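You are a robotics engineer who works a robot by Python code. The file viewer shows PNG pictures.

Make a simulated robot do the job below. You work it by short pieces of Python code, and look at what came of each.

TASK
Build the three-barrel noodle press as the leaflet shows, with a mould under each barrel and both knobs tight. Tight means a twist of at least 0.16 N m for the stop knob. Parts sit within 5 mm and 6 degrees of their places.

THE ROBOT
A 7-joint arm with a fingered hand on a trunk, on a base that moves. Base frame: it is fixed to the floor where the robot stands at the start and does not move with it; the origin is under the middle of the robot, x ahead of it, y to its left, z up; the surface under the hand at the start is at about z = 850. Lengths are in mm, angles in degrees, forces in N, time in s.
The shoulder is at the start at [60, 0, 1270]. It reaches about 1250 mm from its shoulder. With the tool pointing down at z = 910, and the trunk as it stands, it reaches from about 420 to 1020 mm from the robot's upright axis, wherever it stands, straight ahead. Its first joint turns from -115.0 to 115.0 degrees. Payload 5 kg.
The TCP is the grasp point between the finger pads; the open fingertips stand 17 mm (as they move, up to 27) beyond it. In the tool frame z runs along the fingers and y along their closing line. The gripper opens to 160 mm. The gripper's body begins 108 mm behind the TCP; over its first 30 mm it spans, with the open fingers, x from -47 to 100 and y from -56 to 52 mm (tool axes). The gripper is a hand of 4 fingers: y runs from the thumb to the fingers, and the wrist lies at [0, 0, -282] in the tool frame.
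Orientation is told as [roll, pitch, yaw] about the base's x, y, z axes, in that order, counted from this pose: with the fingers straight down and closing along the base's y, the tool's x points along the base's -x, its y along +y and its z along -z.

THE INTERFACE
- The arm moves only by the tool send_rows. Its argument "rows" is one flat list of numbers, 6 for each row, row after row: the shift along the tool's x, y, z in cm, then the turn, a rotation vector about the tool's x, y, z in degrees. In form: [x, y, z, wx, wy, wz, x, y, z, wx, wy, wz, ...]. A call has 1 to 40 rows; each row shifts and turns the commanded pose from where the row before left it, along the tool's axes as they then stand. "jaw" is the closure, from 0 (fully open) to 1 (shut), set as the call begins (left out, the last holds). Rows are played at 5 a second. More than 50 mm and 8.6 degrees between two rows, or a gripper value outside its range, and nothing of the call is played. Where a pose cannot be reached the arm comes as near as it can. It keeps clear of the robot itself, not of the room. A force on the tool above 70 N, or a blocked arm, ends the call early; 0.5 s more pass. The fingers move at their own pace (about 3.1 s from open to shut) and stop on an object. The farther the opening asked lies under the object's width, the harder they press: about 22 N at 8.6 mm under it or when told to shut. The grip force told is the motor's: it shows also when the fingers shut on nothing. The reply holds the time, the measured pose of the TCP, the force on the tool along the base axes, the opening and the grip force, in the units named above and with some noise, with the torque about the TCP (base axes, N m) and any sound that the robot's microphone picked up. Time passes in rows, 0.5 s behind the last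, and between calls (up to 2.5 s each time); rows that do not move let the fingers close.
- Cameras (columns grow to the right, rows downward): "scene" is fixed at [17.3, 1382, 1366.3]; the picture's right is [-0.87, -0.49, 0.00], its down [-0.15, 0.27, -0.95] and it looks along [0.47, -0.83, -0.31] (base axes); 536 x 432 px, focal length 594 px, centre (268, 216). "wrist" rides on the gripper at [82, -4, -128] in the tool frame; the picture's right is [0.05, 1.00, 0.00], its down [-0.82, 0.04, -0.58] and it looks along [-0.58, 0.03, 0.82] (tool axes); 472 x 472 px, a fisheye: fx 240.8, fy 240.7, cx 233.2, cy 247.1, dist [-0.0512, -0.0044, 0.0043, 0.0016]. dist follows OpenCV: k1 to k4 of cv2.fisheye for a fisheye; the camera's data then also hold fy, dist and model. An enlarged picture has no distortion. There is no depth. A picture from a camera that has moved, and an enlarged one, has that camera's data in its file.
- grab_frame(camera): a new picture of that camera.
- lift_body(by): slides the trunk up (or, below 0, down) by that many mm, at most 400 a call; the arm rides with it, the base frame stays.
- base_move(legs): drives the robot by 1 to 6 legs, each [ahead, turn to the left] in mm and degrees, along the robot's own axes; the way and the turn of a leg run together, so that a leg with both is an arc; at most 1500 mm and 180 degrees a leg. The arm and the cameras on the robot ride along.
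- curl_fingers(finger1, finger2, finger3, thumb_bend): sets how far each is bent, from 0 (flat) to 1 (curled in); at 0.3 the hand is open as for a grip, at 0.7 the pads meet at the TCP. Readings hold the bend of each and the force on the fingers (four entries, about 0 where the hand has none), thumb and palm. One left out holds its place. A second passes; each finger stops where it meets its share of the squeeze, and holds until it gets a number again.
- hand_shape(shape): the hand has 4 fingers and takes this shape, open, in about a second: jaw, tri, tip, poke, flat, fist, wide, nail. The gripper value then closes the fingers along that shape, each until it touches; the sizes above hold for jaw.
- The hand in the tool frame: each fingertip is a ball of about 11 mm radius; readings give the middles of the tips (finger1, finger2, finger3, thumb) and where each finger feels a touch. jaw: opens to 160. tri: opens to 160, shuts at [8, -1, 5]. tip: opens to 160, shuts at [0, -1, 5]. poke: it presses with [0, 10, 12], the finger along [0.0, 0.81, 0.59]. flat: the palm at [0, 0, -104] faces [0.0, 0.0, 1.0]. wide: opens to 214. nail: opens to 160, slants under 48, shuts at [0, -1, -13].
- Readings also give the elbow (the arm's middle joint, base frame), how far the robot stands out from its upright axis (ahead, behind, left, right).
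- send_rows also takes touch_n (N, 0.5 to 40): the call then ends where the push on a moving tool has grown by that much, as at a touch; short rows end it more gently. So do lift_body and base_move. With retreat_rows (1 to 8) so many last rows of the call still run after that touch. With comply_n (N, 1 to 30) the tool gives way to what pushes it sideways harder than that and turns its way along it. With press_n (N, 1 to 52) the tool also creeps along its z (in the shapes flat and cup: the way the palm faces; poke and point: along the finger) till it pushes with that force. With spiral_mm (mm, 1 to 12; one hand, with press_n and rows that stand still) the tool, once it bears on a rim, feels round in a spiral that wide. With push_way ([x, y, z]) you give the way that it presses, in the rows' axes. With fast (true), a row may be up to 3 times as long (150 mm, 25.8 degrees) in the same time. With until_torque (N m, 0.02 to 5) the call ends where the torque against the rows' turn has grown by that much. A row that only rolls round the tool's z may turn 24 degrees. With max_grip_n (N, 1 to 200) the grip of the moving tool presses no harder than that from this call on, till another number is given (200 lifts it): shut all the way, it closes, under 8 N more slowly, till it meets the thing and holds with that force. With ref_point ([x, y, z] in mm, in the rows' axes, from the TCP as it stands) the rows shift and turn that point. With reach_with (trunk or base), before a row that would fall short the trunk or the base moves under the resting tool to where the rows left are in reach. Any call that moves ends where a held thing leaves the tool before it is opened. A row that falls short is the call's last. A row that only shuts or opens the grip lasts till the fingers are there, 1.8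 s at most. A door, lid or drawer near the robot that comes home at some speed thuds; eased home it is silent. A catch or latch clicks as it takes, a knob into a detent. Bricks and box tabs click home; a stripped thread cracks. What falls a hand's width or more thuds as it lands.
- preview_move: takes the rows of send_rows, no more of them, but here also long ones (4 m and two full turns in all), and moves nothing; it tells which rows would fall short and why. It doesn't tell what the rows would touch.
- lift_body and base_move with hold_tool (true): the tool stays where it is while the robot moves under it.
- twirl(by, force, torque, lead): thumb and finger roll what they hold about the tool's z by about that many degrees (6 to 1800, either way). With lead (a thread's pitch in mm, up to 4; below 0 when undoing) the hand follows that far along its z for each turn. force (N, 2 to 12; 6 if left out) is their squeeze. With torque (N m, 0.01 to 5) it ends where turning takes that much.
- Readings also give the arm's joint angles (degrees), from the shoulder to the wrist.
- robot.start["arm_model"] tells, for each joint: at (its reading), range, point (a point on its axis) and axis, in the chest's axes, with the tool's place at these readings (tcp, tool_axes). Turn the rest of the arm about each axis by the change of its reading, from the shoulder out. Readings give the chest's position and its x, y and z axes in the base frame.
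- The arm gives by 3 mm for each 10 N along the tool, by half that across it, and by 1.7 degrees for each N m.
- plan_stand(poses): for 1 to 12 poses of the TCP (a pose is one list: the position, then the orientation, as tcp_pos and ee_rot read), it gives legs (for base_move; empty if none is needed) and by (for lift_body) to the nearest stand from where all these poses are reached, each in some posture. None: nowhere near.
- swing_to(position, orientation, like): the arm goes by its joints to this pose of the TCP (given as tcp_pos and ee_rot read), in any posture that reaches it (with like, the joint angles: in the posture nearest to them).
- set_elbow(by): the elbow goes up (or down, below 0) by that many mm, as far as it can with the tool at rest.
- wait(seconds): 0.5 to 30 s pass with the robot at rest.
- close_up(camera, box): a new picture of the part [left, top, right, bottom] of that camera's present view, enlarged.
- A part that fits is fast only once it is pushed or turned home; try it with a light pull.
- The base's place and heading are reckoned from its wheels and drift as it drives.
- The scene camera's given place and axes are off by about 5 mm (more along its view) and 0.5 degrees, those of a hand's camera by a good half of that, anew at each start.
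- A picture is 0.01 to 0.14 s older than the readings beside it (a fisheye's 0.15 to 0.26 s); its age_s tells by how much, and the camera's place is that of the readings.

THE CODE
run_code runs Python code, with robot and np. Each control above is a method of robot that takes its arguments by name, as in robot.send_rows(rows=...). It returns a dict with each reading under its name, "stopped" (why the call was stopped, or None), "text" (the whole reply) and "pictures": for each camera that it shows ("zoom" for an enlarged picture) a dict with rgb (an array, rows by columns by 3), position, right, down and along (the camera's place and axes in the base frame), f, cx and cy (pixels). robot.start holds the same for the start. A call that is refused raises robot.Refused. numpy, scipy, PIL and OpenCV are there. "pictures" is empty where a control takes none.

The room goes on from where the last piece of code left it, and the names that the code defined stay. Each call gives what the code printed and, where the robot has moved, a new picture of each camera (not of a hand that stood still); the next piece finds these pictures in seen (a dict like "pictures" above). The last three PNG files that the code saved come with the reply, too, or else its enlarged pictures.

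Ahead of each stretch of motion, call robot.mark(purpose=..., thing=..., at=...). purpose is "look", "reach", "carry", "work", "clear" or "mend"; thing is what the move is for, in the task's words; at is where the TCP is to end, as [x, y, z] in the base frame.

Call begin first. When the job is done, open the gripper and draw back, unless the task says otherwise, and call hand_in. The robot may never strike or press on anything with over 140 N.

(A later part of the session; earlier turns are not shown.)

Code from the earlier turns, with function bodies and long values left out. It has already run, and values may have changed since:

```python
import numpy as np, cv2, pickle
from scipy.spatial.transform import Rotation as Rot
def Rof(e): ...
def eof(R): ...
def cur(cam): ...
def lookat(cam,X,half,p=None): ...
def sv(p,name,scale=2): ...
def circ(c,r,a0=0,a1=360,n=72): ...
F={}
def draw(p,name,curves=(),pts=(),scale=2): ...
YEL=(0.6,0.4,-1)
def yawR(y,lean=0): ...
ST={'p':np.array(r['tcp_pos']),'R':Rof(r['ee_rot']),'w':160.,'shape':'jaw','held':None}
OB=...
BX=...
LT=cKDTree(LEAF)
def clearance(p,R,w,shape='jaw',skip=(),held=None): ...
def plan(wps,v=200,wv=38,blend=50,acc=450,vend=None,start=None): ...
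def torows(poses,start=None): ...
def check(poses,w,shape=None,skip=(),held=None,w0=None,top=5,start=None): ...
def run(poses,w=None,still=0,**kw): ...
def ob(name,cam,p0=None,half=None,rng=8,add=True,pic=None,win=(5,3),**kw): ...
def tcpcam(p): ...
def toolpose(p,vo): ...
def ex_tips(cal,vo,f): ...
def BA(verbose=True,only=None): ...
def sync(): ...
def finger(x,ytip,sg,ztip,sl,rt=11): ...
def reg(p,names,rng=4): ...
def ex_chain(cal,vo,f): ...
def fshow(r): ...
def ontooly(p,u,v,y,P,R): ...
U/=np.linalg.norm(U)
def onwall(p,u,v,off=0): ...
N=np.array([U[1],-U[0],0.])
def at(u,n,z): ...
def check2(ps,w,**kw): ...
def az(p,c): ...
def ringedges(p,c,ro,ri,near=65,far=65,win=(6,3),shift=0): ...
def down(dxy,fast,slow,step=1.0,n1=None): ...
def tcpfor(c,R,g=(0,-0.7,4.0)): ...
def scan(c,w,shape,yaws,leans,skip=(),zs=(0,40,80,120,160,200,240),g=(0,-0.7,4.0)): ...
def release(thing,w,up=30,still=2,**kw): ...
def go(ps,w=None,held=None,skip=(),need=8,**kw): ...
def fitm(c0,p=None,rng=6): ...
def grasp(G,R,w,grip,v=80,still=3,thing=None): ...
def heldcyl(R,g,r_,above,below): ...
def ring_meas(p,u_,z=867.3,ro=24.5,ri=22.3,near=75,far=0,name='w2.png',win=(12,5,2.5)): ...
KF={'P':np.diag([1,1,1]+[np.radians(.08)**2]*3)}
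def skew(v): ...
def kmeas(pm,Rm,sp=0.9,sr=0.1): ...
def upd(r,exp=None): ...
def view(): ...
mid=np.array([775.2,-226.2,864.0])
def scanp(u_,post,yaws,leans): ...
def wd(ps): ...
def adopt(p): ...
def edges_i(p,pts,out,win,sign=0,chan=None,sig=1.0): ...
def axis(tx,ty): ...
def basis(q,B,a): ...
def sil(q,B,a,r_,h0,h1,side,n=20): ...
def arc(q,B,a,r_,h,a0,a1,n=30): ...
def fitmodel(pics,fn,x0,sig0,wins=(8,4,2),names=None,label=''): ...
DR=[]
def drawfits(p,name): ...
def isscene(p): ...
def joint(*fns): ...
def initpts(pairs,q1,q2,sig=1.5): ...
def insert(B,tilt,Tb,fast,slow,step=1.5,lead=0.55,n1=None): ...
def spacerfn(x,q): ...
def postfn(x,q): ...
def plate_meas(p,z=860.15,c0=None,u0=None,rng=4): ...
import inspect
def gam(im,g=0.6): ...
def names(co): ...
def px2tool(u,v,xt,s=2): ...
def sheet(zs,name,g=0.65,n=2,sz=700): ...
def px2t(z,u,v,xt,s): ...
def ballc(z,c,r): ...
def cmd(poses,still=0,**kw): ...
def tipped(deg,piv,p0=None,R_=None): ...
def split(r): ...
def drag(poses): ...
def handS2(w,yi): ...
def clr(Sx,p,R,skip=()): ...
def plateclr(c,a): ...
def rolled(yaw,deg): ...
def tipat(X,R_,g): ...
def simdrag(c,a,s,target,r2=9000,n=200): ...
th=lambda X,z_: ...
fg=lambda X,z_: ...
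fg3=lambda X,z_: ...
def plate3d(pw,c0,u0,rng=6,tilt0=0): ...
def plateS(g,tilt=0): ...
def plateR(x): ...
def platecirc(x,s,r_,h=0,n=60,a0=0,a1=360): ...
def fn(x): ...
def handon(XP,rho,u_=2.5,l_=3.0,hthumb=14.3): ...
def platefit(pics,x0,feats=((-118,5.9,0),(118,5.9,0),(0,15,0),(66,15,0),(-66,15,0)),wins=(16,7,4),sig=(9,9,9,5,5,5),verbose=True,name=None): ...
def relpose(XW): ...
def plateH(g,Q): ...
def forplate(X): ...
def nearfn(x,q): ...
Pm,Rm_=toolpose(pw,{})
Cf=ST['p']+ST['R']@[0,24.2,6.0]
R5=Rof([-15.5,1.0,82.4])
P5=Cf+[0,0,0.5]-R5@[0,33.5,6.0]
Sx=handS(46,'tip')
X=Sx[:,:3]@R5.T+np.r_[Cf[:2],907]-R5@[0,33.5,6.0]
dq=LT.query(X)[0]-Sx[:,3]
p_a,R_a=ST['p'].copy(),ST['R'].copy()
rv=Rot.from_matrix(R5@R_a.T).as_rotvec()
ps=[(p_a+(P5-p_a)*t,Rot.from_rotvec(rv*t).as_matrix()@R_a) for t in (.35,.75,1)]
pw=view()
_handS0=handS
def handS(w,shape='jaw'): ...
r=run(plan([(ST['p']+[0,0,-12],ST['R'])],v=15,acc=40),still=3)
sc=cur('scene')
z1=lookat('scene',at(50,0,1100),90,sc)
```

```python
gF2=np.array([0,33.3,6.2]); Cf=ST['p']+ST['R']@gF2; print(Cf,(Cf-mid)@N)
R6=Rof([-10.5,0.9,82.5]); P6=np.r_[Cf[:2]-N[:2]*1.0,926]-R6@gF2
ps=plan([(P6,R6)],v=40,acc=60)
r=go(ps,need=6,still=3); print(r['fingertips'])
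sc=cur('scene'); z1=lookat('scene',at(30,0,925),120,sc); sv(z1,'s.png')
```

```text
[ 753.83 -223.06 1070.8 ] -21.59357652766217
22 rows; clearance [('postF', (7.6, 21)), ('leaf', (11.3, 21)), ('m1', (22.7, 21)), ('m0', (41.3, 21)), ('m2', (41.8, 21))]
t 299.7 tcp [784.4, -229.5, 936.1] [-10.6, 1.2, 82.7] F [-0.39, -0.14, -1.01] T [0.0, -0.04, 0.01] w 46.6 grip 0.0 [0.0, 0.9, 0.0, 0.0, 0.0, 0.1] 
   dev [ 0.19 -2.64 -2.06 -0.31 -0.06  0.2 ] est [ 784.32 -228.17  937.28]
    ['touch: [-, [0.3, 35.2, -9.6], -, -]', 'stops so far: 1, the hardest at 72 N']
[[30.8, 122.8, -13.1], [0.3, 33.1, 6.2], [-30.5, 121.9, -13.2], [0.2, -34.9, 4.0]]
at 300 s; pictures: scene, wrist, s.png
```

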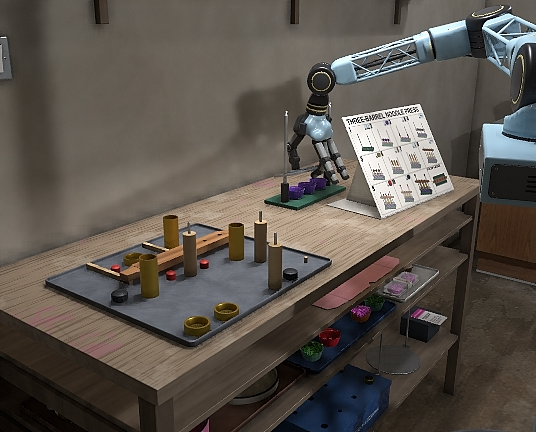

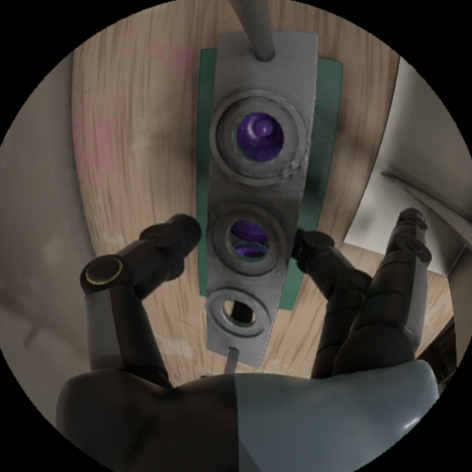

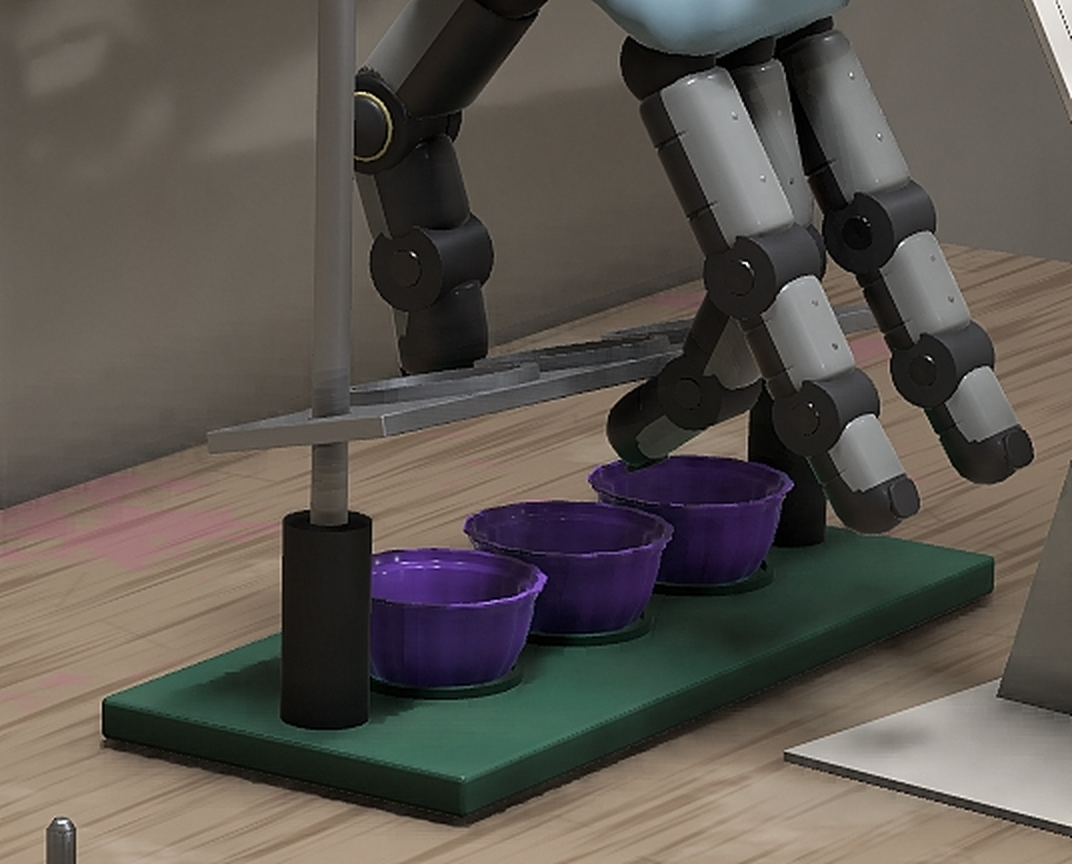

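```python
R7=Rof([-8,0.9,82.5]); Cf=ST['p']+ST['R']@gF2; P7=Cf+U*1.5+[0,0,-14.5]-R7@gF2
r=go(plan([(P7,R7)],v=20,acc=50),need=5,still=1); print(r['fingertips'])
z1=lookat('scene',at(30,0,925),120); sv(z1,'s.png')
robot.mark(purpose='clear',thing='plate',at=(P7+[0,0,40]).tolist())
for w_ in (54,62,70,80):
    r=run([],w=w_,still=1)
    if r['finger forces'][1]<0.25 and w_>60: break
z1=lookat('scene',at(30,0,925),120); sv(z1,'t.png')
```

```text
6 rows; clearance [('postF', (6.6, 0)), ('m1', (7.2, 5)), ('leaf', (8.4, 5)), ('m0', (32.8, 5)), ('m2', (33.7, 5))]
t 301.3 tcp [784.8, -227.5, 921.8] [-8.2, 1.0, 82.6] F [-1.3, -0.9, -0.2] T [-0.02, -0.04, -0.01] w 45.5 grip 0.1 [0.0, 1.3, 0.0, 0.0, 0.0, 0.0] 
   dev [-0.21 -0.66  0.43 -0.13 -0.19  0.1 ] est [ 784.99 -227.09  921.51]
    ['touch: [-, [0.0, 36.7, -11.2], -, -]', 'stops so far: 1, the hardest at 72 N']
[[30.8, 122.8, -13.1], [-0.2, 33.7, 5.1], [-30.5, 121.9, -13.2], [0.2, -34.9, 4.0]]
t 302.1 tcp [785.1, -227.4, 921.5] [-8.2, 1.0, 82.6] F [-0.46, -0.06, -0.56] T [0.0, -0.03, -0.01] w 55.0 grip 0.1 [0.1, 0.6, 0.1, 0.0, 0.0, 0.0] 
   dev [ 0.11 -0.31 -0.01 -0.09 -0.14  0.07] est [ 785.   -227.11  921.51]
    ['touch: [-, [0.6, 38.4, -8.3], -, -]', 'stops so far: 1, the hardest at 72 N']
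t 302.8 tcp [785.1, -227.5, 921.5] [-8.2, 1.0, 82.6] F [-0.03, 0.03, -0.43] T [-0.01, -0.04, 0.01] w 63.6 grip 0.1 [0.0, 0.5, 0.0, 0.0, 0.1, 0.0] 
   dev [ 0.1  -0.39 -0.01 -0.08 -0.13  0.07] est [ 785.01 -227.13  921.51]
    ['touch: [-, [-1.0, 38.3, -3.0], -, -]', 'stops so far: 1, the hardest at 72 N']
t 303.5 tcp [785.1, -227.5, 921.8] [-8.1, 1.0, 82.6] F [-0.04, -0.24, -0.13] T [0.03, 0.0, 0.01] w 70.5 grip 0.2 [0.0, 0.1, 0.0, 0.0, 0.0, 0.0] 
   dev [ 0.09 -0.37  0.29 -0.07 -0.03  0.07] est [ 785.02 -227.14  921.52]
    ['stops so far: 1, the hardest at 72 N']
at 304 s; pictures: scene, wrist, s.png, t.png
```

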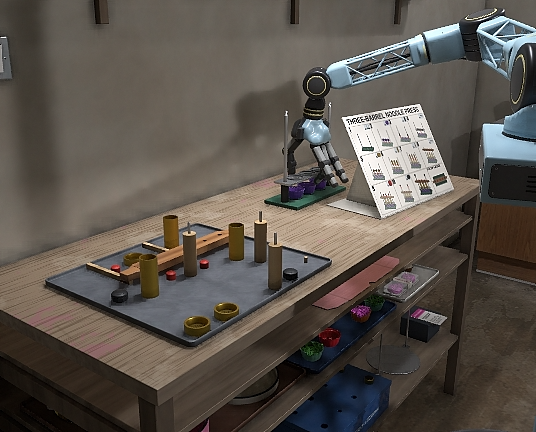

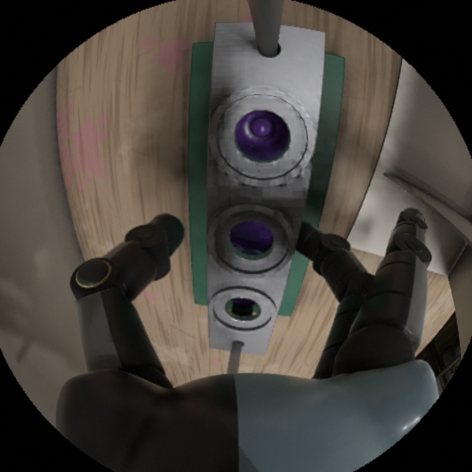

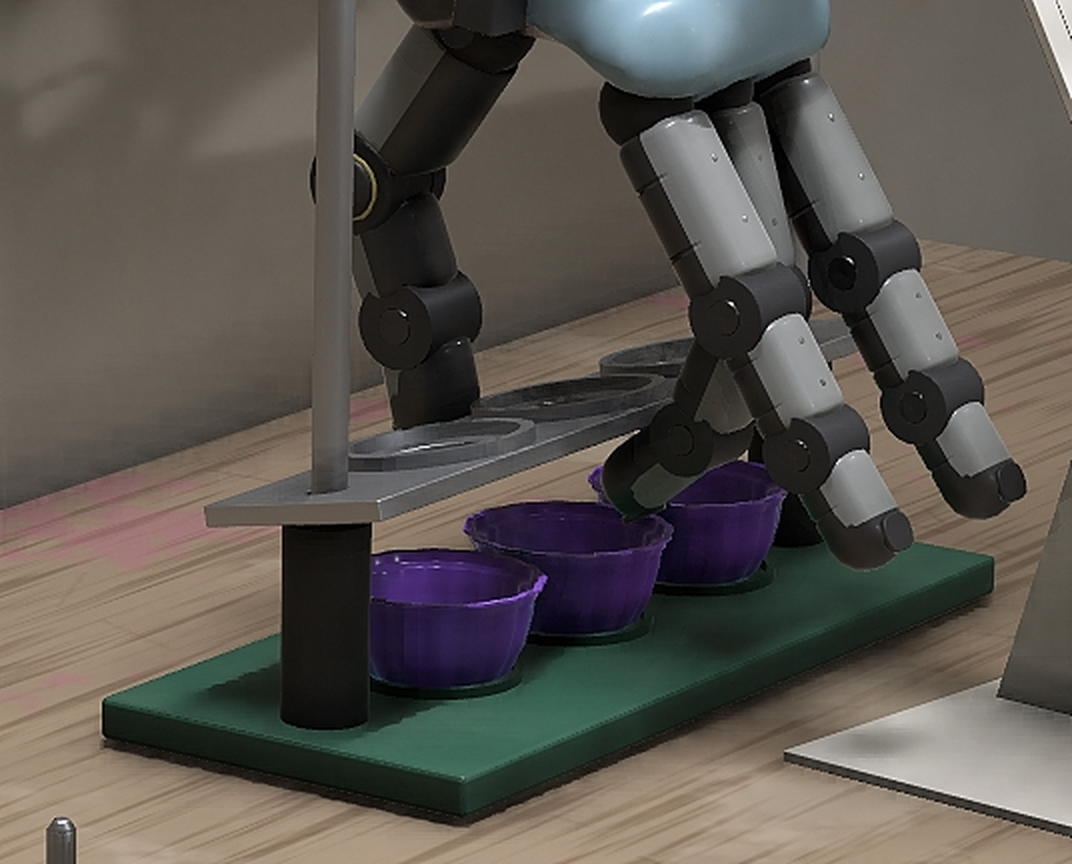

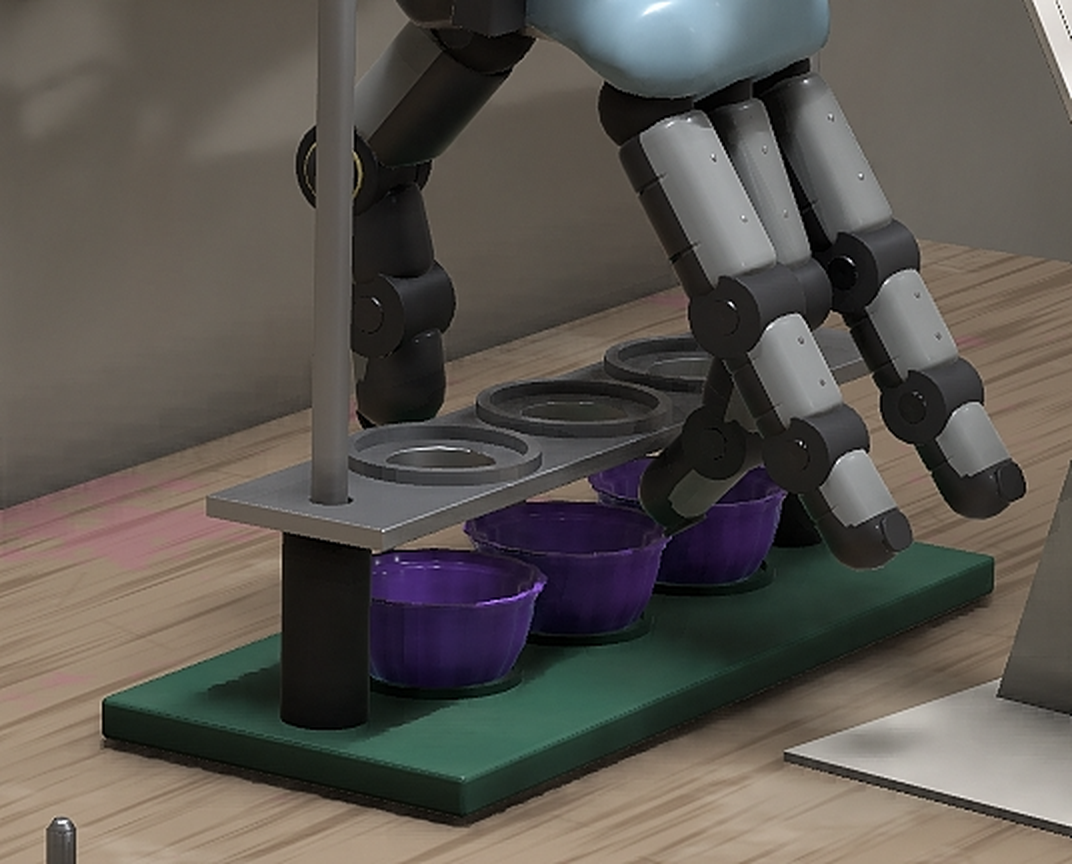

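```python
pw=view(); sc=cur('scene')
big=((0,15,0),(66,15,0),(-66,15,0))
XW=platefit([('wrist',pw)],[775.4,-226.5,925,82.5,0,0],feats=big,sig=(9,9,3,5,.3,.3),name='t.png')
XS=platefit([('scene',sc)],[775.4,-226.5,925,82.5,0,0],feats=((0,27.2,4),(66,27.2,4),(0,23.5,4),(66,23.5,4)),wins=(8,4,3),sig=(9,9,.2,.3,.1,.1))
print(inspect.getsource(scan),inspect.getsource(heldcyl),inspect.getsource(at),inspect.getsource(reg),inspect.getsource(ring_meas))
BX['plate']=(at(-133,0,0)[:2],at(133,0,0)[:2],29,919,925)
for i,u_ in enumerate((66,0,-66)): OB['ring%d'%i]=(*at(u_,0,0)[:2],27.2,925,929)
```

```text
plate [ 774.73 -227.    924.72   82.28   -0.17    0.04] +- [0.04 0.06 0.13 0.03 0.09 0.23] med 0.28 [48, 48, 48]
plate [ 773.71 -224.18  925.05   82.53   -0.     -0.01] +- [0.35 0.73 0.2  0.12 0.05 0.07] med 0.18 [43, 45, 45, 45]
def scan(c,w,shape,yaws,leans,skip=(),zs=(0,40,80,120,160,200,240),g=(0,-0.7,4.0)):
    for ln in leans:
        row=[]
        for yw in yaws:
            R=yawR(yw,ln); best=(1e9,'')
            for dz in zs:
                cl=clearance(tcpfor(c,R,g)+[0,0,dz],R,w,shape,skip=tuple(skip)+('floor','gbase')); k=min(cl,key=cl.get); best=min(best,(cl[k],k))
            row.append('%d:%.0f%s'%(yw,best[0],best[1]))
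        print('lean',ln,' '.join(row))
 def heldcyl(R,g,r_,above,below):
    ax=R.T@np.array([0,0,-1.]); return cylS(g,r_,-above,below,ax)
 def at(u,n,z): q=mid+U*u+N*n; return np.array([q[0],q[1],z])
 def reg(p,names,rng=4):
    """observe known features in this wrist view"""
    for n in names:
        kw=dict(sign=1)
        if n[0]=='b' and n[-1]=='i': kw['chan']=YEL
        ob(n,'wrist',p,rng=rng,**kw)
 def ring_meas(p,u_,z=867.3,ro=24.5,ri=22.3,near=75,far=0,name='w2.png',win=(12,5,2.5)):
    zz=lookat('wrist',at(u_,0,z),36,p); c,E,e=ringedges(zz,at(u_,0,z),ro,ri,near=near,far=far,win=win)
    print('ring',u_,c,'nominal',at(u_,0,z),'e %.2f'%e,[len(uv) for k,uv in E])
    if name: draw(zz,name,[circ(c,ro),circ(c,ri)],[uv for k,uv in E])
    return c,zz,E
at 304 s; pictures: t.png
```

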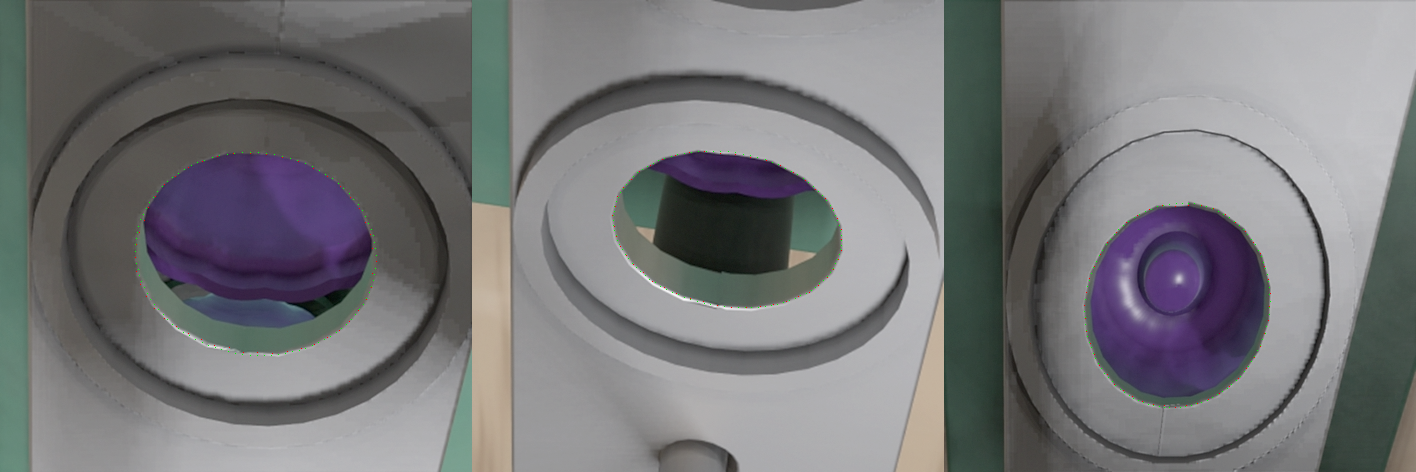

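```python
gD=(0,-0.7,5.0)
for nm,u_ in (('middle',0),('near',66),('far',-66)):
    print(nm)
    sk=('plate','ring0','ring1','ring2','m0','m1','m2')
    yaws=(-125,-110,-97,-85,-75,-61,40,55,70,82) 
    scan(at(u_,0,940),56,'tip',yaws,{0:(0,-3,3),66:(-15,-10,8,12,16),-66:(-15,-10,8,12,16)}[u_],skip=sk,zs=(0,30,60,100,140,190),g=gD)
for n in('d1','d2','d3'):
    print(n); c_=np.r_[F[n][:2],869.5]
    scan(c_,56,'tip',(-125,-110,-97,-85,-75,-61,40,55,70,82,95),(0,12),skip=(n,),zs=(0,40,80),g=gD)
```

```text
middle
lean 0 -125:29postN -110:7postN -97:5postN -85:12postN -75:27postN -61:45postN 40:18leaf 55:10leaf 70:7postF 82:6postF
lean -3 -125:30postN -110:13postN -97:12postN -85:17postN -75:29postN -61:38postF 40:19leaf 55:9leaf 70:10leaf 82:10leaf
lean 3 -125:28postN -110:2postN -97:-3postN -85:8postN -75:25postN -61:37postN 40:18leaf 55:10leaf 70:2postF 82:-2postF
near
lean -15 -125:-2postN -110:-14postN -97:-11postN -85:-9postN -75:0postN -61:11postN 40:-12postN 55:-23postN 70:-36postN 82:-44postN
lean -10 -125:-2postN -110:-14postN -97:-11postN -85:-9postN -75:0postN -61:8postN 40:-12postN 55:-20postN 70:-26postN 82:-28postN
lean 8 -125:-15postN -110:-20postN -97:-21postN -85:-21postN -75:-18postN -61:-17postN 40:1postN 55:9postN 70:7leaf 82:11leaf
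lean 12 -125:-21postN -110:-31postN -97:-35postN -85:-32postN -75:-26postN -61:-17postN 40:10postN 55:18postN 70:7leaf 82:12leaf
lean 16 -125:-21postN -110:-35postN -97:-47postN -85:-36postN -75:-27postN -61:-15postN 40:18postN 55:18leaf 70:7leaf 82:13leaf
far
lean -15 -125:-23postF -110:-36postF -97:-44postF -85:-35postF -75:-26postF -61:-15postF 40:9postF 55:-2postF 70:-14postF 82:-10postF
lean -10 -125:-20postF -110:-26postF -97:-28postF -85:-26postF -75:-22postF -61:-15postF 40:6postF 55:-2postF 70:-14postF 82:-10postF
lean 8 -125:9postF -110:13postF -97:14postF -85:13postF -75:11postF -61:4postF 40:-10postF 55:-15postF 70:-20postF 82:-21postF
lean 12 -125:18postF -110:22postF -97:23postF -85:22postF -75:19postF -61:13postF 40:-11postF 55:-21postF 70:-31postF 82:-34postF
lean 16 -125:26postF -110:31postF -97:31postN -85:31postF -75:28postF -61:22postF 40:-14postF 55:-21postF 70:-35postF 82:-46postF
d1
lean 0 -125:1rimF -110:3rimF -97:4rimF -85:3rimF -75:2rimF -61:-1rimF 40:-2rimF 55:-0rimF 70:2rimF 82:3rimF 95:2rimF
lean 12 -125:1rimF -110:3rimF -97:4rimF -85:3rimF -75:2rimF -61:-1rimF 40:-2rimF 55:-0rimF 70:2rimF 82:3rimF 95:2rimF
d2
lean 0 -125:-1rimF -110:-1rimF -97:-0rimF -85:-1rimF -75:-1rimF -61:-2rimF 40:-2rimF 55:-2rimF 70:-2rimF 82:-1rimF 95:-2rimF
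lean 12 -125:-2rimF -110:-1rimF -97:-0rimF -85:-1rimF -75:-1rimF -61:-2rimF 40:-2rimF 55:-2rimF 70:-2rimF 82:-1rimF 95:-2rimF
d3
lean 0 -125:10bar -110:6bar -97:5bar -85:6bar -75:8bar -61:8rimB 40:-12bar 55:-17bar 70:-12bar 82:-6bar 95:-13bar
lean 12 -125:11bar -110:6bar -97:5bar -85:5bar -75:6bar -61:2rimB 40:-12bar 55:-11bar 70:-11bar 82:-7bar 95:-15bar
at 304 s; pictures: none, as the robot has not moved
```

```python
mid=np.array([774.9,-226.7,864.]); 
Rd=yawR(-37); cD=np.r_[574.8,631.8,869.5]; Hd=tcpfor(cD,Rd,gD)+[0,0,30]
p_=ST['p']
wps=[(p_+[-2,0,3],ST['R'],2),(at(3,2,965),Rof([-3,0,82.5]),25),(at(8,-10,1165),yawR(82),35),(at(230,-55,1170),yawR(55),120),(np.array([590,590,1010.]),yawR(-30),80),(Hd,Rd)]
ps=[(ST['p'],ST['R'])]+plan(wps,v=235,acc=400)
robot.mark(purpose='clear',thing='plate',at=at(8,-10,1165).tolist())
n1=next(i for i,(q,_) in enumerate(ps) if q[2]>1150)
check(ps,84,skip=('floor','plate','ring1')); print(len(ps),n1)
check(ps[:8],84,skip=tuple(set(OB)-{'ring1'})+('floor',))
print(robot.preview_move(rows=torows(ps))['text'])
```

```text
29 rows; clearance [('leaf', (-3.3, 6)), ('m1', (7.0, 0)), ('postF', (7.7, 1)), ('d1', (18.7, 28)), ('postN', (22.7, 10))]
29 7
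8 rows; clearance [('leaf', (-3.3, 6)), ('plate', (0.9, 0)), ('ring1', (5.4, 0)), ('gbase', (32.7, 0)), ('wall', (145.1, 0))]
every row is in reach
fingertips at the last pose, as now bent (base frame): [[626.0, 749.0, 918.0], [604.0, 669.0, 899.0], [674.0, 712.0, 918.0], [548.0, 595.0, 901.0]]
at 304 s; pictures: scene, wrist
```

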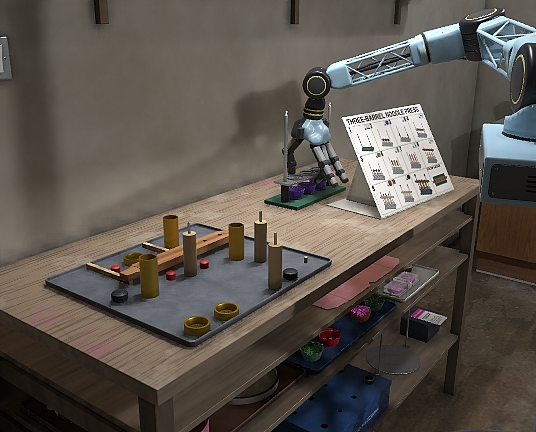

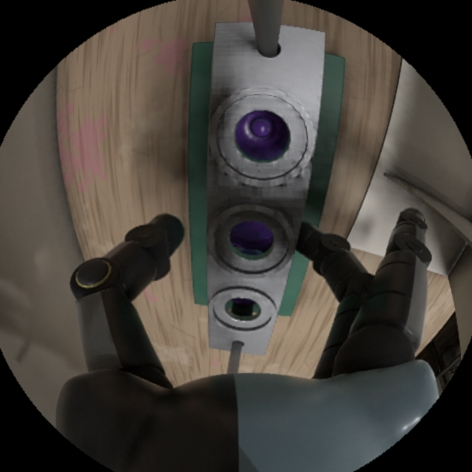

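```python
Rr_=ST['R'].copy()
wps=[(at(2,9,960),Rr_,15),(at(4,24,1030),Rr_,25),(at(6,24,1170),Rof([-7,0,82]),35),(at(230,-45,1172),yawR(55),120),(np.array([590,590,1010.]),yawR(-30),80),(Hd,Rd)]
ps=[(ST['p'],ST['R'])]*2+plan(wps,v=235,acc=350)
check(ps[1:9],86,skip=tuple(set(OB)-{'ring1'})+('floor',),w0=82)
m=check(ps,86,skip=('floor','plate','ring1'))
n1=9
assert m>6
r=go(ps[:n1],w=86,skip=('plate','ring1'),need=6) if False else None
robot.mark(purpose='clear',thing='plate',at=Hd.tolist())
r=go(ps,w=86,skip=('plate','ring1'),need=6)
robot.mark(purpose='reach',thing='die',at=(Hd-[0,0,30]).tolist())
r=run([],w=54,still=5); print(r['fingertips'],r['elbow'])
pw=view(); zz,c_2,rr,uv=ob('d2','wrist',pw,add=False,chan=YEL); ob('d1','wrist',pw,add=False,chan=YEL)
z=lookat('wrist',[575,632,862],55,pw)
rF=lambda z_,o:np.array([[493.5+55*t+o,234+441*t,z_] for t in np.linspace(.7,1,80)]); rL=lambda z_,o:np.array([[548.5+406*t,675-54*t-o,z_] for t in np.linspace(0,.25,80)])
draw(z,'t.png',[rF(860.4,0),rL(860.4,0),circ(c_2,rr)],[uv[:0]]); sv(pw,'w.png')
```

```text
8 rows; clearance [('plate', (2.8, 2)), ('ring1', (4.6, 2)), ('leaf', (8.3, 0)), ('gbase', (32.3, 0)), ('wall', (129.3, 6))]
31 rows; clearance [('m1', (7.0, 0)), ('postF', (8.1, 1)), ('leaf', (8.3, 1)), ('d1', (18.6, 30)), ('rimL', (27.8, 30))]
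31 rows; clearance [('m1', (7.0, 0)), ('postF', (8.1, 1)), ('leaf', (8.3, 1)), ('d1', (18.6, 30)), ('rimL', (27.8, 30))]
wrist high: max z 1452, max n 786
t 310.6 tcp [574.3, 632.8, 903.6] [0.1, 0.2, -37.3] F [-0.3, -0.6, 0.3] T [0.01, 0.01, 0.01] w 84.2 grip 0.0 [0.1, 0.0, 0.0, 0.0, 0.0, 0.0] 
   dev [-0.92  0.44 -0.9   0.2   0.1  -0.3 ] est [574.91 632.59 904.14]
    ['stops so far: 1, the hardest at 72 N']
t 313.1 tcp [574.7, 633.1, 903.7] [0.1, 0.2, -37.3] F [0.15, 0.0, 0.04] T [-0.01, 0.02, -0.02] w 54.7 grip 0.0 [0.0, 0.0, 0.0, 0.0, 0.0, 0.0] 
   dev [-0.21  0.51 -0.44  0.12  0.06 -0.17] est [574.91 632.63 904.12]
    ['stops so far: 1, the hardest at 72 N']
[[30.0, 123.3, -15.0], [0.0, 37.4, 6.0], [-29.7, 122.7, -12.1], [0.4, -39.7, 3.8]] [540.6, 265.3, 1465.8]
d2       [573.7  631.67 870.35] d=45.66 n=72 sd=0.21 off [-1.44 -0.77]
d1       [558.96 561.51 870.35] d=45.78 n=22 sd=0.31 off [-0.69 -0.82]
at 313 s; pictures: scene, wrist, t.png, w.png
```

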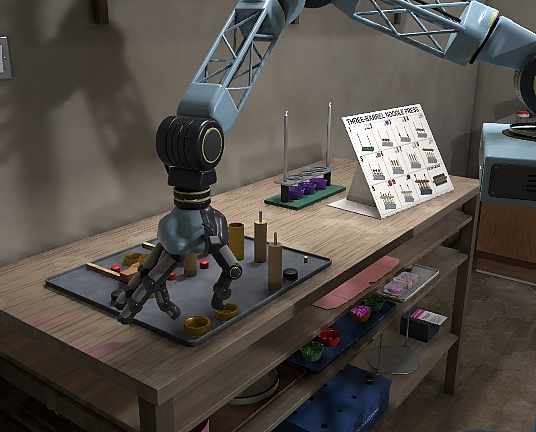

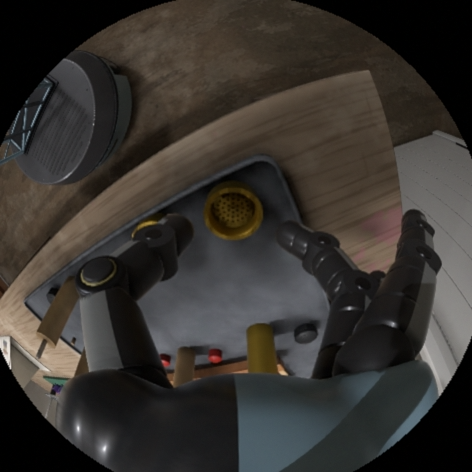

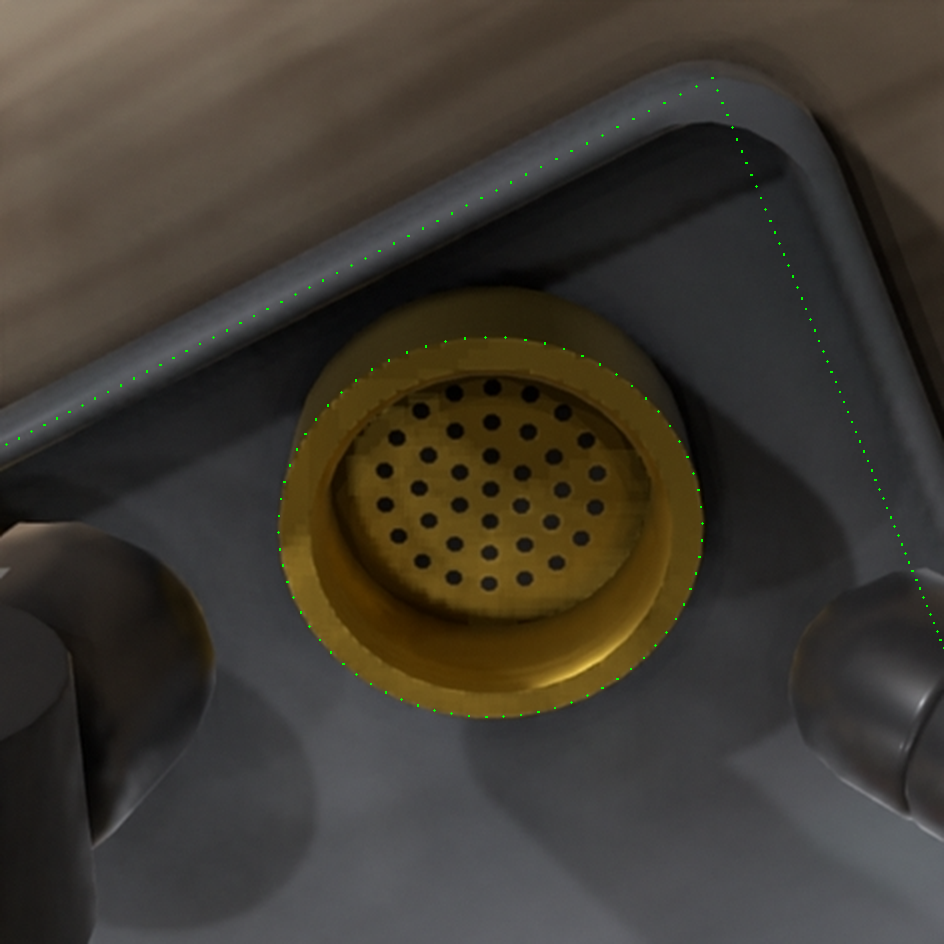

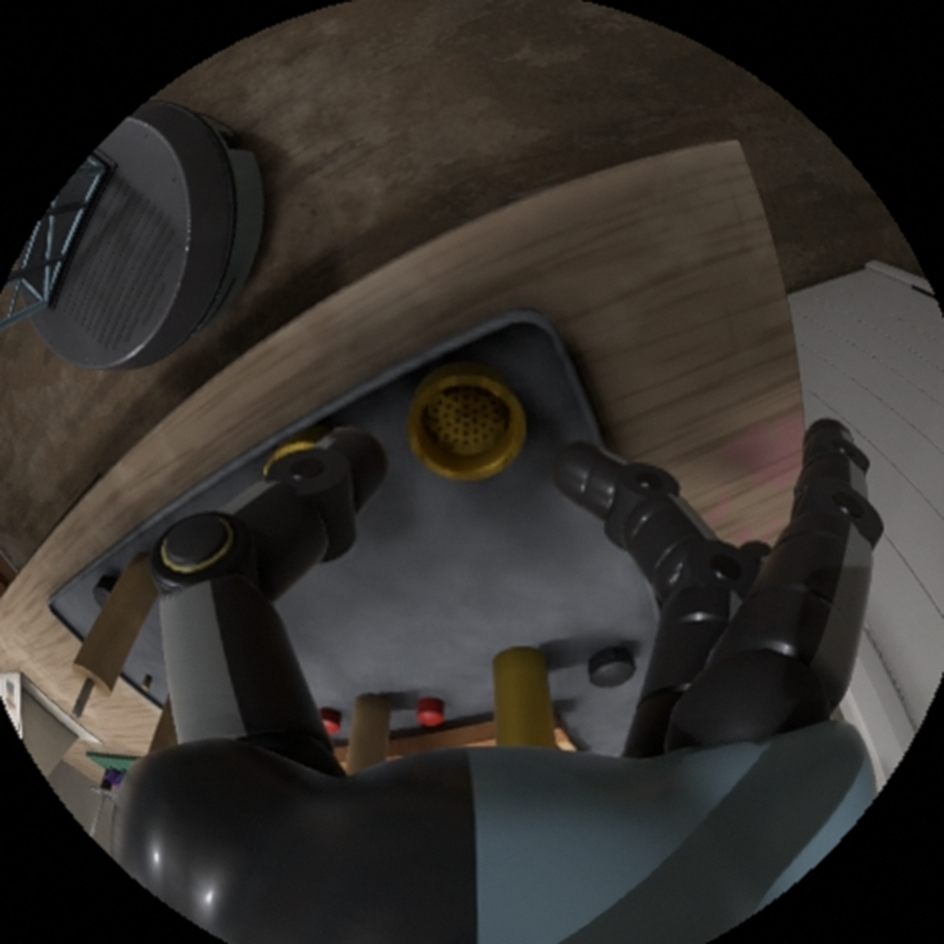

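```python
BX['rimL']=(np.array([549.7,685.]),np.array([955.7,631.]),3,850,860)
G=np.r_[c_2[:2],874.6]+Rd@[-1.5,3.5,0]
r=run(plan([(G,Rd)],v=45,acc=120),still=0)
r=run([],w=36,still=4,max_grip_n=6); print(r['fingertips'])
def diefit(pw,c0,a0=(0,0),ro=22.9,name=None,cam='wrist',rng=5):
    """top outer rim of a held die: centre (3d) with known radius; tilt from the bottom edge too"""
    zz=lookat(cam,c0,ro*1.3+8,pw)
    def fn(x,q):
        a=axis(x[3],x[4]); B=x[:3]
        return [(arc(q,B,a,ro,0,-70,70,30),0,None),(arc(q,B,a,ro,0,110,250,30),0,None),(arc(q,B,a,ro,-16.3,-55,55,24),0,None)]
    DR.clear(); x=fitmodel([zz],fn,[*c0,*a0],[4,4,3,4,4],wins=(14,7,3))
    if name: drawfits(zz,name)
    return x
robot.mark(purpose='carry',thing='die',at=at(0,0,945).tolist())
r=run(plan([(ST['p']+[0,0,22],Rd)],v=60,acc=150),still=3); print(r['fingertips'])
pw=view(); xd=diefit(pw,ST['p']+Rd@[1.5,0,3.5],name='t.png'); print('in tool',ST['R'].T@(xd[:3]-ST['p']))
z=lookat('scene',[580,630,885],60); sv(z,'s.png')
```

```text
t 314.8 tcp [578.4, 632.6, 874.9] [-0.1, -0.2, -37.0] F [0.0, -1.6, 1.4] T [0.01, 0.0, -0.01] w 54.3 grip 0.1 [0.0, 1.1, 0.0, 0.0, 0.0, 0.0] 
   dev [ 1.4  -0.97  0.3  -0.2  -0.1  -0.  ] est [577.4  633.3  874.65]
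    ['touch: [-, [5.9, 44.5, 12.9], -, -]', 'stops so far: 1, the hardest at 72 N']
t 316.7 tcp [578.2, 632.8, 874.5] [-0.1, -0.2, -37.0] F [-0.19, -0.08, 0.08] T [0.01, 0.03, -0.01] w 42.8 grip 6.1 [0.1, 4.6, 0.0, 0.0, 4.6, 0.0] 
   dev [ 0.8  -0.5  -0.15 -0.15 -0.07  0.  ] est [577.43 633.28 874.64]
    ['touch: [-, [1.7, 21.9, 6.3], -, [-0.3, -24.3, 4.1]]', 'stops so far: 1, the hardest at 72 N']
[[29.9, 98.2, 3.3], [0.1, 30.7, 5.7], [-30.4, 103.7, 2.6], [0.1, -34.0, 4.5]]
t 318.3 tcp [577.8, 633.3, 898.7] [-0.1, -0.2, -37.0] F [-0.29, 0.22, -1.1] T [-0.02, 0.02, -0.03] w 42.8 grip 6.1 [0.0, 4.5, 0.1, 0.0, 4.6, 0.0] 
   dev [ 0.37  0.02  2.06 -0.2  -0.1  -0.  ] est [577.52 633.29 897.13]
    ['touch: [-, [2.0, 21.7, 6.2], -, [0.2, -24.7, 4.8]]', 'stops so far: 1, the hardest at 72 N']
[[30.1, 95.2, 5.4], [0.1, 30.7, 5.7], [-30.3, 101.5, 2.8], [0.1, -34.0, 4.5]]
 [576.33 633.29 890.59  -1.16   0.14] +- [0.07 0.06 0.16 0.2  0.23] [(29, 0.41), (30, 0.33), (24, 0.48)]
in tool [ 1.25 -0.91  6.51]
at 318 s; pictures: scene, wrist, t.png, s.png
```

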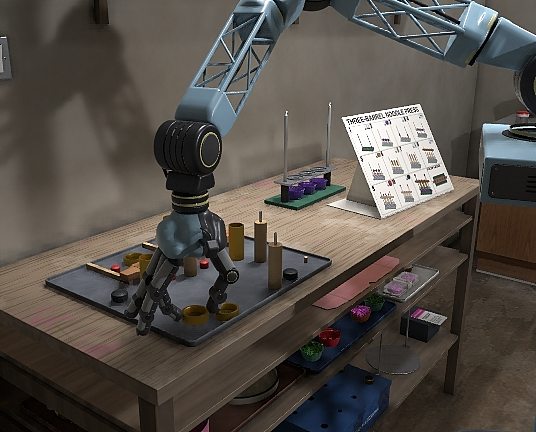

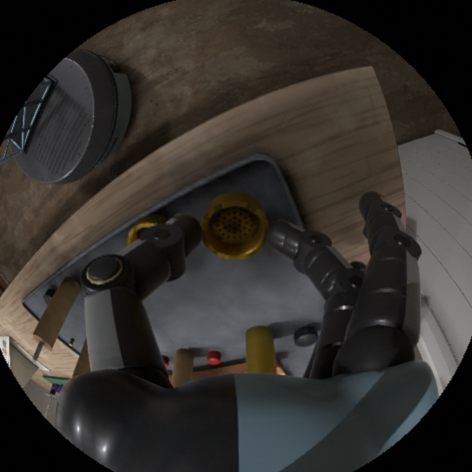

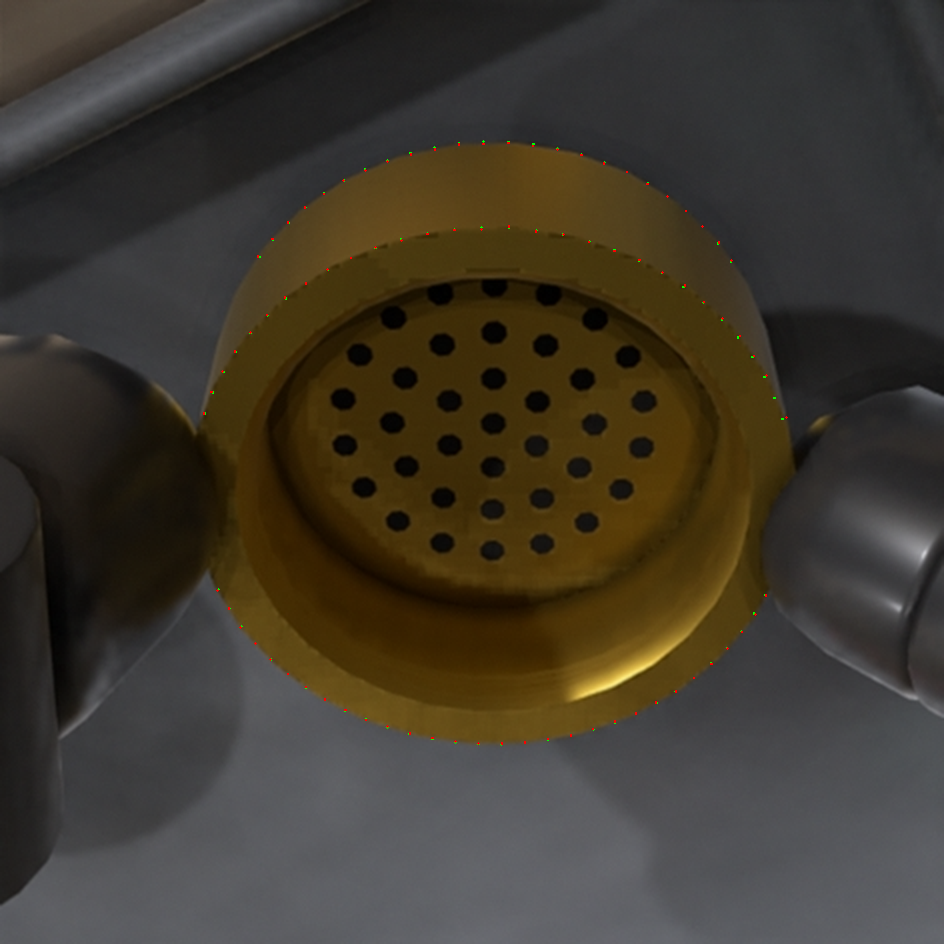

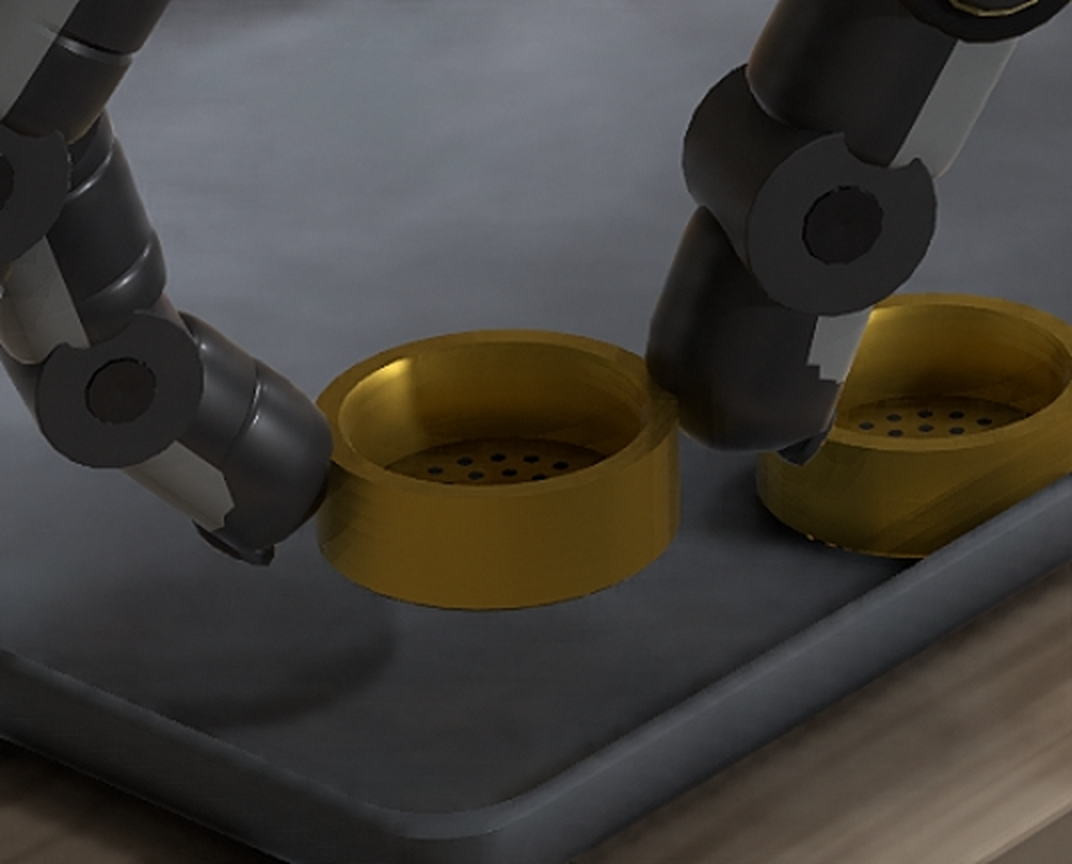

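```python
import dis,io
def dd(f):
    out=[]
    for i in dis.get_instructions(f):
        if i.opname in('RESUME','CACHE','PRECALL','PUSH_NULL','POP_TOP','COPY_FREE_VARS','MAKE_CELL'):continue
        a=i.argrepr.replace('NULL + ','').replace(' + NULL','')
        o=i.opname
        if o.startswith('LOAD'): out.append(a if o!='LOAD_ATTR' and o!='LOAD_METHOD' else '.'+a)
        elif o.startswith('STORE'): out.append('=>'+(a or '[]')+';')
        elif o=='BINARY_OP': out.append(a)
        elif o=='CALL': out.append('call%d'%i.arg)
        else: out.append(o.lower()+('(%s)'%a if a else ''))
    print(f.__name__,':',' '.join(out),'\n')
for f in (go,run,cmd,down,insert,release,heldcyl,diefit,tcpfor,tipat,yawR,lookat,view): dd(f)
```

```text
go : w pop_jump_if_not_none(to L1) ST 'w' binary_subscr jump_forward(to L2) w =>ww; check ps, ww held tuple skip call1 ('floor',) + 5 ('held', 'skip', 'top') call_kw =>m; np .array|self ps get_iter p R swap build_list swap get_iter for_iter(to L4) unpack_sequence =>p, R; p, R build_list (0, 0, -282) list_extend @ + list_append jump_backward(to L3) end_for swap =>R; =>p; call1 =>Wr, Wr; None None build_slice 2 build_tuple binary_subscr 1385 compare_op(>) =>hi; hi .any|self call0 to_bool pop_jump_if_false(to L5) print 'wrist high: max z %.0f, max n %.0f' Wr None None build_slice 2 build_tuple binary_subscr .max|self call0 Wr, hi binary_subscr nw @ .max|self call0 build_tuple % call1 m, need compare_op(bool(>=)) pop_jump_if_true(to L6)  'too close' call0 raise_varargs len ps call1 40 compare_op(bool(<=)) pop_jump_if_true(to L7)  raise_varargs robot .preview_move|self torows ps call1 ('rows',) call_kw 'text' binary_subscr .split|self '\n' call1 0 binary_subscr =>t; t .startswith|self 'every row' call1 to_bool pop_jump_if_true(to L8)  t call0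 raise_varargs run ps build_tuple 'w' w build_map kw dict_merge call_function_ex return_value swap swap =>R; =>p; reraise 

run : torows poses call1 0.0 build_list 6 * still * + =>rows; w pop_jump_if_none(to L1) float np .clip|self 1 w 160 / - 0 1 call3 call1 kw 'jaw' =>[]; upd robot .send_rows () 'rows' rows build_map kw dict_merge call_function_ex poses to_bool pop_jump_if_false(to L2) poses -1 binary_subscr call2 return_value ST 'p' binary_subscr ST 'R' binary_subscr build_tuple call2 return_value 

cmd : run poses build_tuple 'still' still build_map kw dict_merge call_function_ex =>r; poses to_bool pop_jump_if_false(to L1) r 'stopped' binary_subscr to_bool pop_jump_if_true(to L1) np .array|self poses -1 binary_subscr 0 binary_subscr float call2 poses -1 binary_subscr 1 binary_subscr swap ST 'p' =>[]; ST 'R' =>[]; r return_value poses to_bool pop_jump_if_true(to L2) r 'stopped' binary_subscr to_bool pop_jump_if_true(to L2) nop r return_value 

down : ST 'p' binary_subscr .copy|self call0 =>p; ST 'R' binary_subscr =>R; build_list =>out, n1; copy to_bool pop_jump_if_true(to L1) max 2 int np .ceil|self fast 5 / call1 call1 call2 =>n1; range 1 n1 1 + call2 get_iter for_iter(to L3) =>k; k, n1 / =>t, out; .append|self p np .array|self dxy 0 binary_subscr dxy 1 binary_subscr 0 build_list call1 min 1 t 1.6 * call2 * + 0 0 fast unary_negative t * build_list + R build_tuple call1 jump_backward(to L2) end_for range 1 int round slow, step / call1 call1 1 + call2 get_iter for_iter(to L5) =>k, out; .append|self out, n1 1 - binary_subscr 0 binary_subscr 0 0 k unary_negative step * build_list + R build_tuple call1 jump_backward(to L4) end_for out return_value 

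insert : axis tilt call_function_ex =>a; np .cross|self a build_list (0, 0, 1) list_extend call2 =>rv; ST 'p' binary_subscr .copy|self call0 ST 'R' binary_subscr swap =>p0; =>R_; np .array|self B float call2 =>B; np .array|self Tb 0 binary_subscr B 0 binary_subscr - Tb 1 binary_subscr B 1 binary_subscr - 0 build_list call1 =>d; n1 copy to_bool pop_jump_if_true(to L1) max 2 int np .ceil|self fast 4.5 / call1 call1 call2 =>n1; build_list =>out; B R_ d p0 rv build_tuple <code object pose at 0x7f3be859d3e0, file "code61", line 6> make_function set_function_attribute(closure) =>pose; range 1 n1 1 + call2 get_iter for_iter(to L3) =>k, out; .append|self pose min 1 k, n1 / lead / call2 fast, k * n1 / call2 call1 jump_backward(to L2) end_for range 1 int round slow, step / call1 call1 1 + call2 get_iter for_iter(to L5) =>k, out; .append|self pose 1 fast, k step * + call2 call1 jump_backward(to L4) end_for out return_value 

release : ST 'p' binary_subscr 0 0 up build_list + =>q; robot .mark|self 'clear' thing, q .tolist|self call0 ('purpose', 'thing', 'at') call_kw ST 'p' binary_subscr ST 'R' binary_subscr build_tuple build_list still * plan q ST 'R' binary_subscr build_tuple build_list 90 200 ('v', 'acc') call_kw + =>ps; run ps build_tuple 'w' w build_map kw dict_merge call_function_ex return_value 

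heldcyl : R .T np .array|self build_list (0, 0, -1.0) list_extend call1 @ =>ax; cylS g, r_ above unary_negative below, ax call5 return_value 

diefit : lookat cam, c0 ro 1.3 * 8 + pw call4 =>zz; ro build_tuple <code object fn at 0x7f3be87a3c90, file "code147", line 8> make_function set_function_attribute(closure) =>fn; DR .clear|self call0 fitmodel zz build_list fn build_list c0 list_extend a0 list_extend build_list (4, 4, 3, 4, 4) list_extend (14, 7, 3) ('wins',) call_kw =>x; name to_bool pop_jump_if_false(to L1) drawfits zz, name call2 x return_value 

tcpfor : np .array|self c float call2 R np .array|self g call1 @ - return_value 

tipat : np .array|self X float call2 R_ np .array|self g float call2 @ - return_value 

yawR : Rot .from_euler|self 'z' y True ('degrees',) call_kw .as_matrix|self call0 Rot .from_euler|self 'y' lean unary_negative True ('degrees',) call_kw .as_matrix|self call0 @ R0 @ return_value 

lookat : p copy to_bool pop_jump_if_true(to L1) cur cam call1 =>p; np .array|self X float call2 =>X; np .array|self ((1, 0, 0), (-1, 0, 0), (0, 1, 0), (0, -1, 0), (0, 0, 1), (0, 0, -1)) get_iter d swap build_list swap get_iter for_iter(to L3) =>d, X; half np .array|self d call1 * + list_append jump_backward(to L2) end_for swap =>d; call1 =>pts; proj p, pts call2 =>uv; proj p, X call2 =>c; np .abs|self uv, c - call1 .max|self call0 =>h; p 'rgb' binary_subscr .shape None 2 binary_slice unpack_sequence =>H, Wd; max 0 c 0 binary_subscr h - call2 max 0 c 1 binary_subscr h - call2 min Wd, c 0 binary_subscr h + call2 min H, c 1 binary_subscr h + call2 build_list =>box; robot .close_up|self cam, box get_iter b swap build_list swap get_iter for_iter(to L5) =>b; int round b call1 call1 list_append jump_backward(to L4) end_for swap =>b; ('camera', 'box') call_kw 'pictures'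 binary_subscr 'zoom' binary_subscr return_value swap swap =>d; reraise swap swap =>b; reraise 

view : cur 'wrist' call1 =>p; toolpose p build_map call2 unpack_sequence =>Pt, Rt; KF .get|self 'last' call1 vkey p call1 compare_op(bool(!=)) pop_jump_if_false(to L1) kmeas Pt, Rt call2 vkey p call1 KF 'last' =>[]; ST 'R' binary_subscr CT @ =>Rc; ST 'p' binary_subscr ST 'R' binary_subscr cT @ + =>oc; np .r_ oc, p 'position' binary_subscr - np .degrees|self Rot .from_matrix|self Rc orth camR p call1 call1 .T @ call1 .as_rotvec|self call0 call1 build_tuple binary_subscr =>v; v VOFF vkey p call1 =>[]; v .copy|self call0 np .array|self build_list (0.6, 0.6, 0.6, 0.06, 0.06, 0.06) list_extend call1 build_tuple VPRI vkey p call1 =>[]; p return_value
at 318 s; pictures: none, as the robot has not moved
```

```python
OB.pop('d2',None)
gh=np.array([1.25,-0.9,6.5])
R1=yawR(-61)
ring1=np.array([774.7,-227.0,929])
ph=tcpfor(ring1+[0,0,15+16.3],R1,gh); print(ph)
wps=[(ST['p']+[0,-15,115],ST['R']),(np.array([590,150,1020.]),yawR(-50)),(at(25,-170,1005),R1),(at(0,-20,990),R1),(ph,R1)]
ps=plan(wps,v=220,blend=70)
held=heldcyl(ST['R'],gh,23,0,16.3)
print(len(ps)); check(ps,42.8,held=held,skip=('floor',),top=8)
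print(robot.preview_move(rows=torows(ps))['text'][:400])
```

```text
[ 776.09 -227.66  966.8 ]
27
27 rows; clearance [('leaf', (-13.3, 22)), ('postN', (-5.7, 23)), ('ring1', (14.0, 26)), ('plate', (18.0, 26)), ('rimF', (18.6, 0)), ('d1', (20.9, 0)), ('ring2', (21.2, 26)), ('ring0', (22.4, 26))]
every row is in reach
fingertips at the last pose, as now bent (base frame): [[846.0, -155.0, 962.0], [804.0, -213.0, 961.0], [881.0, -205.0, 965.0], [748.0, -244.0, 963.0]]
at 318 s; pictures: scene, wrist
```

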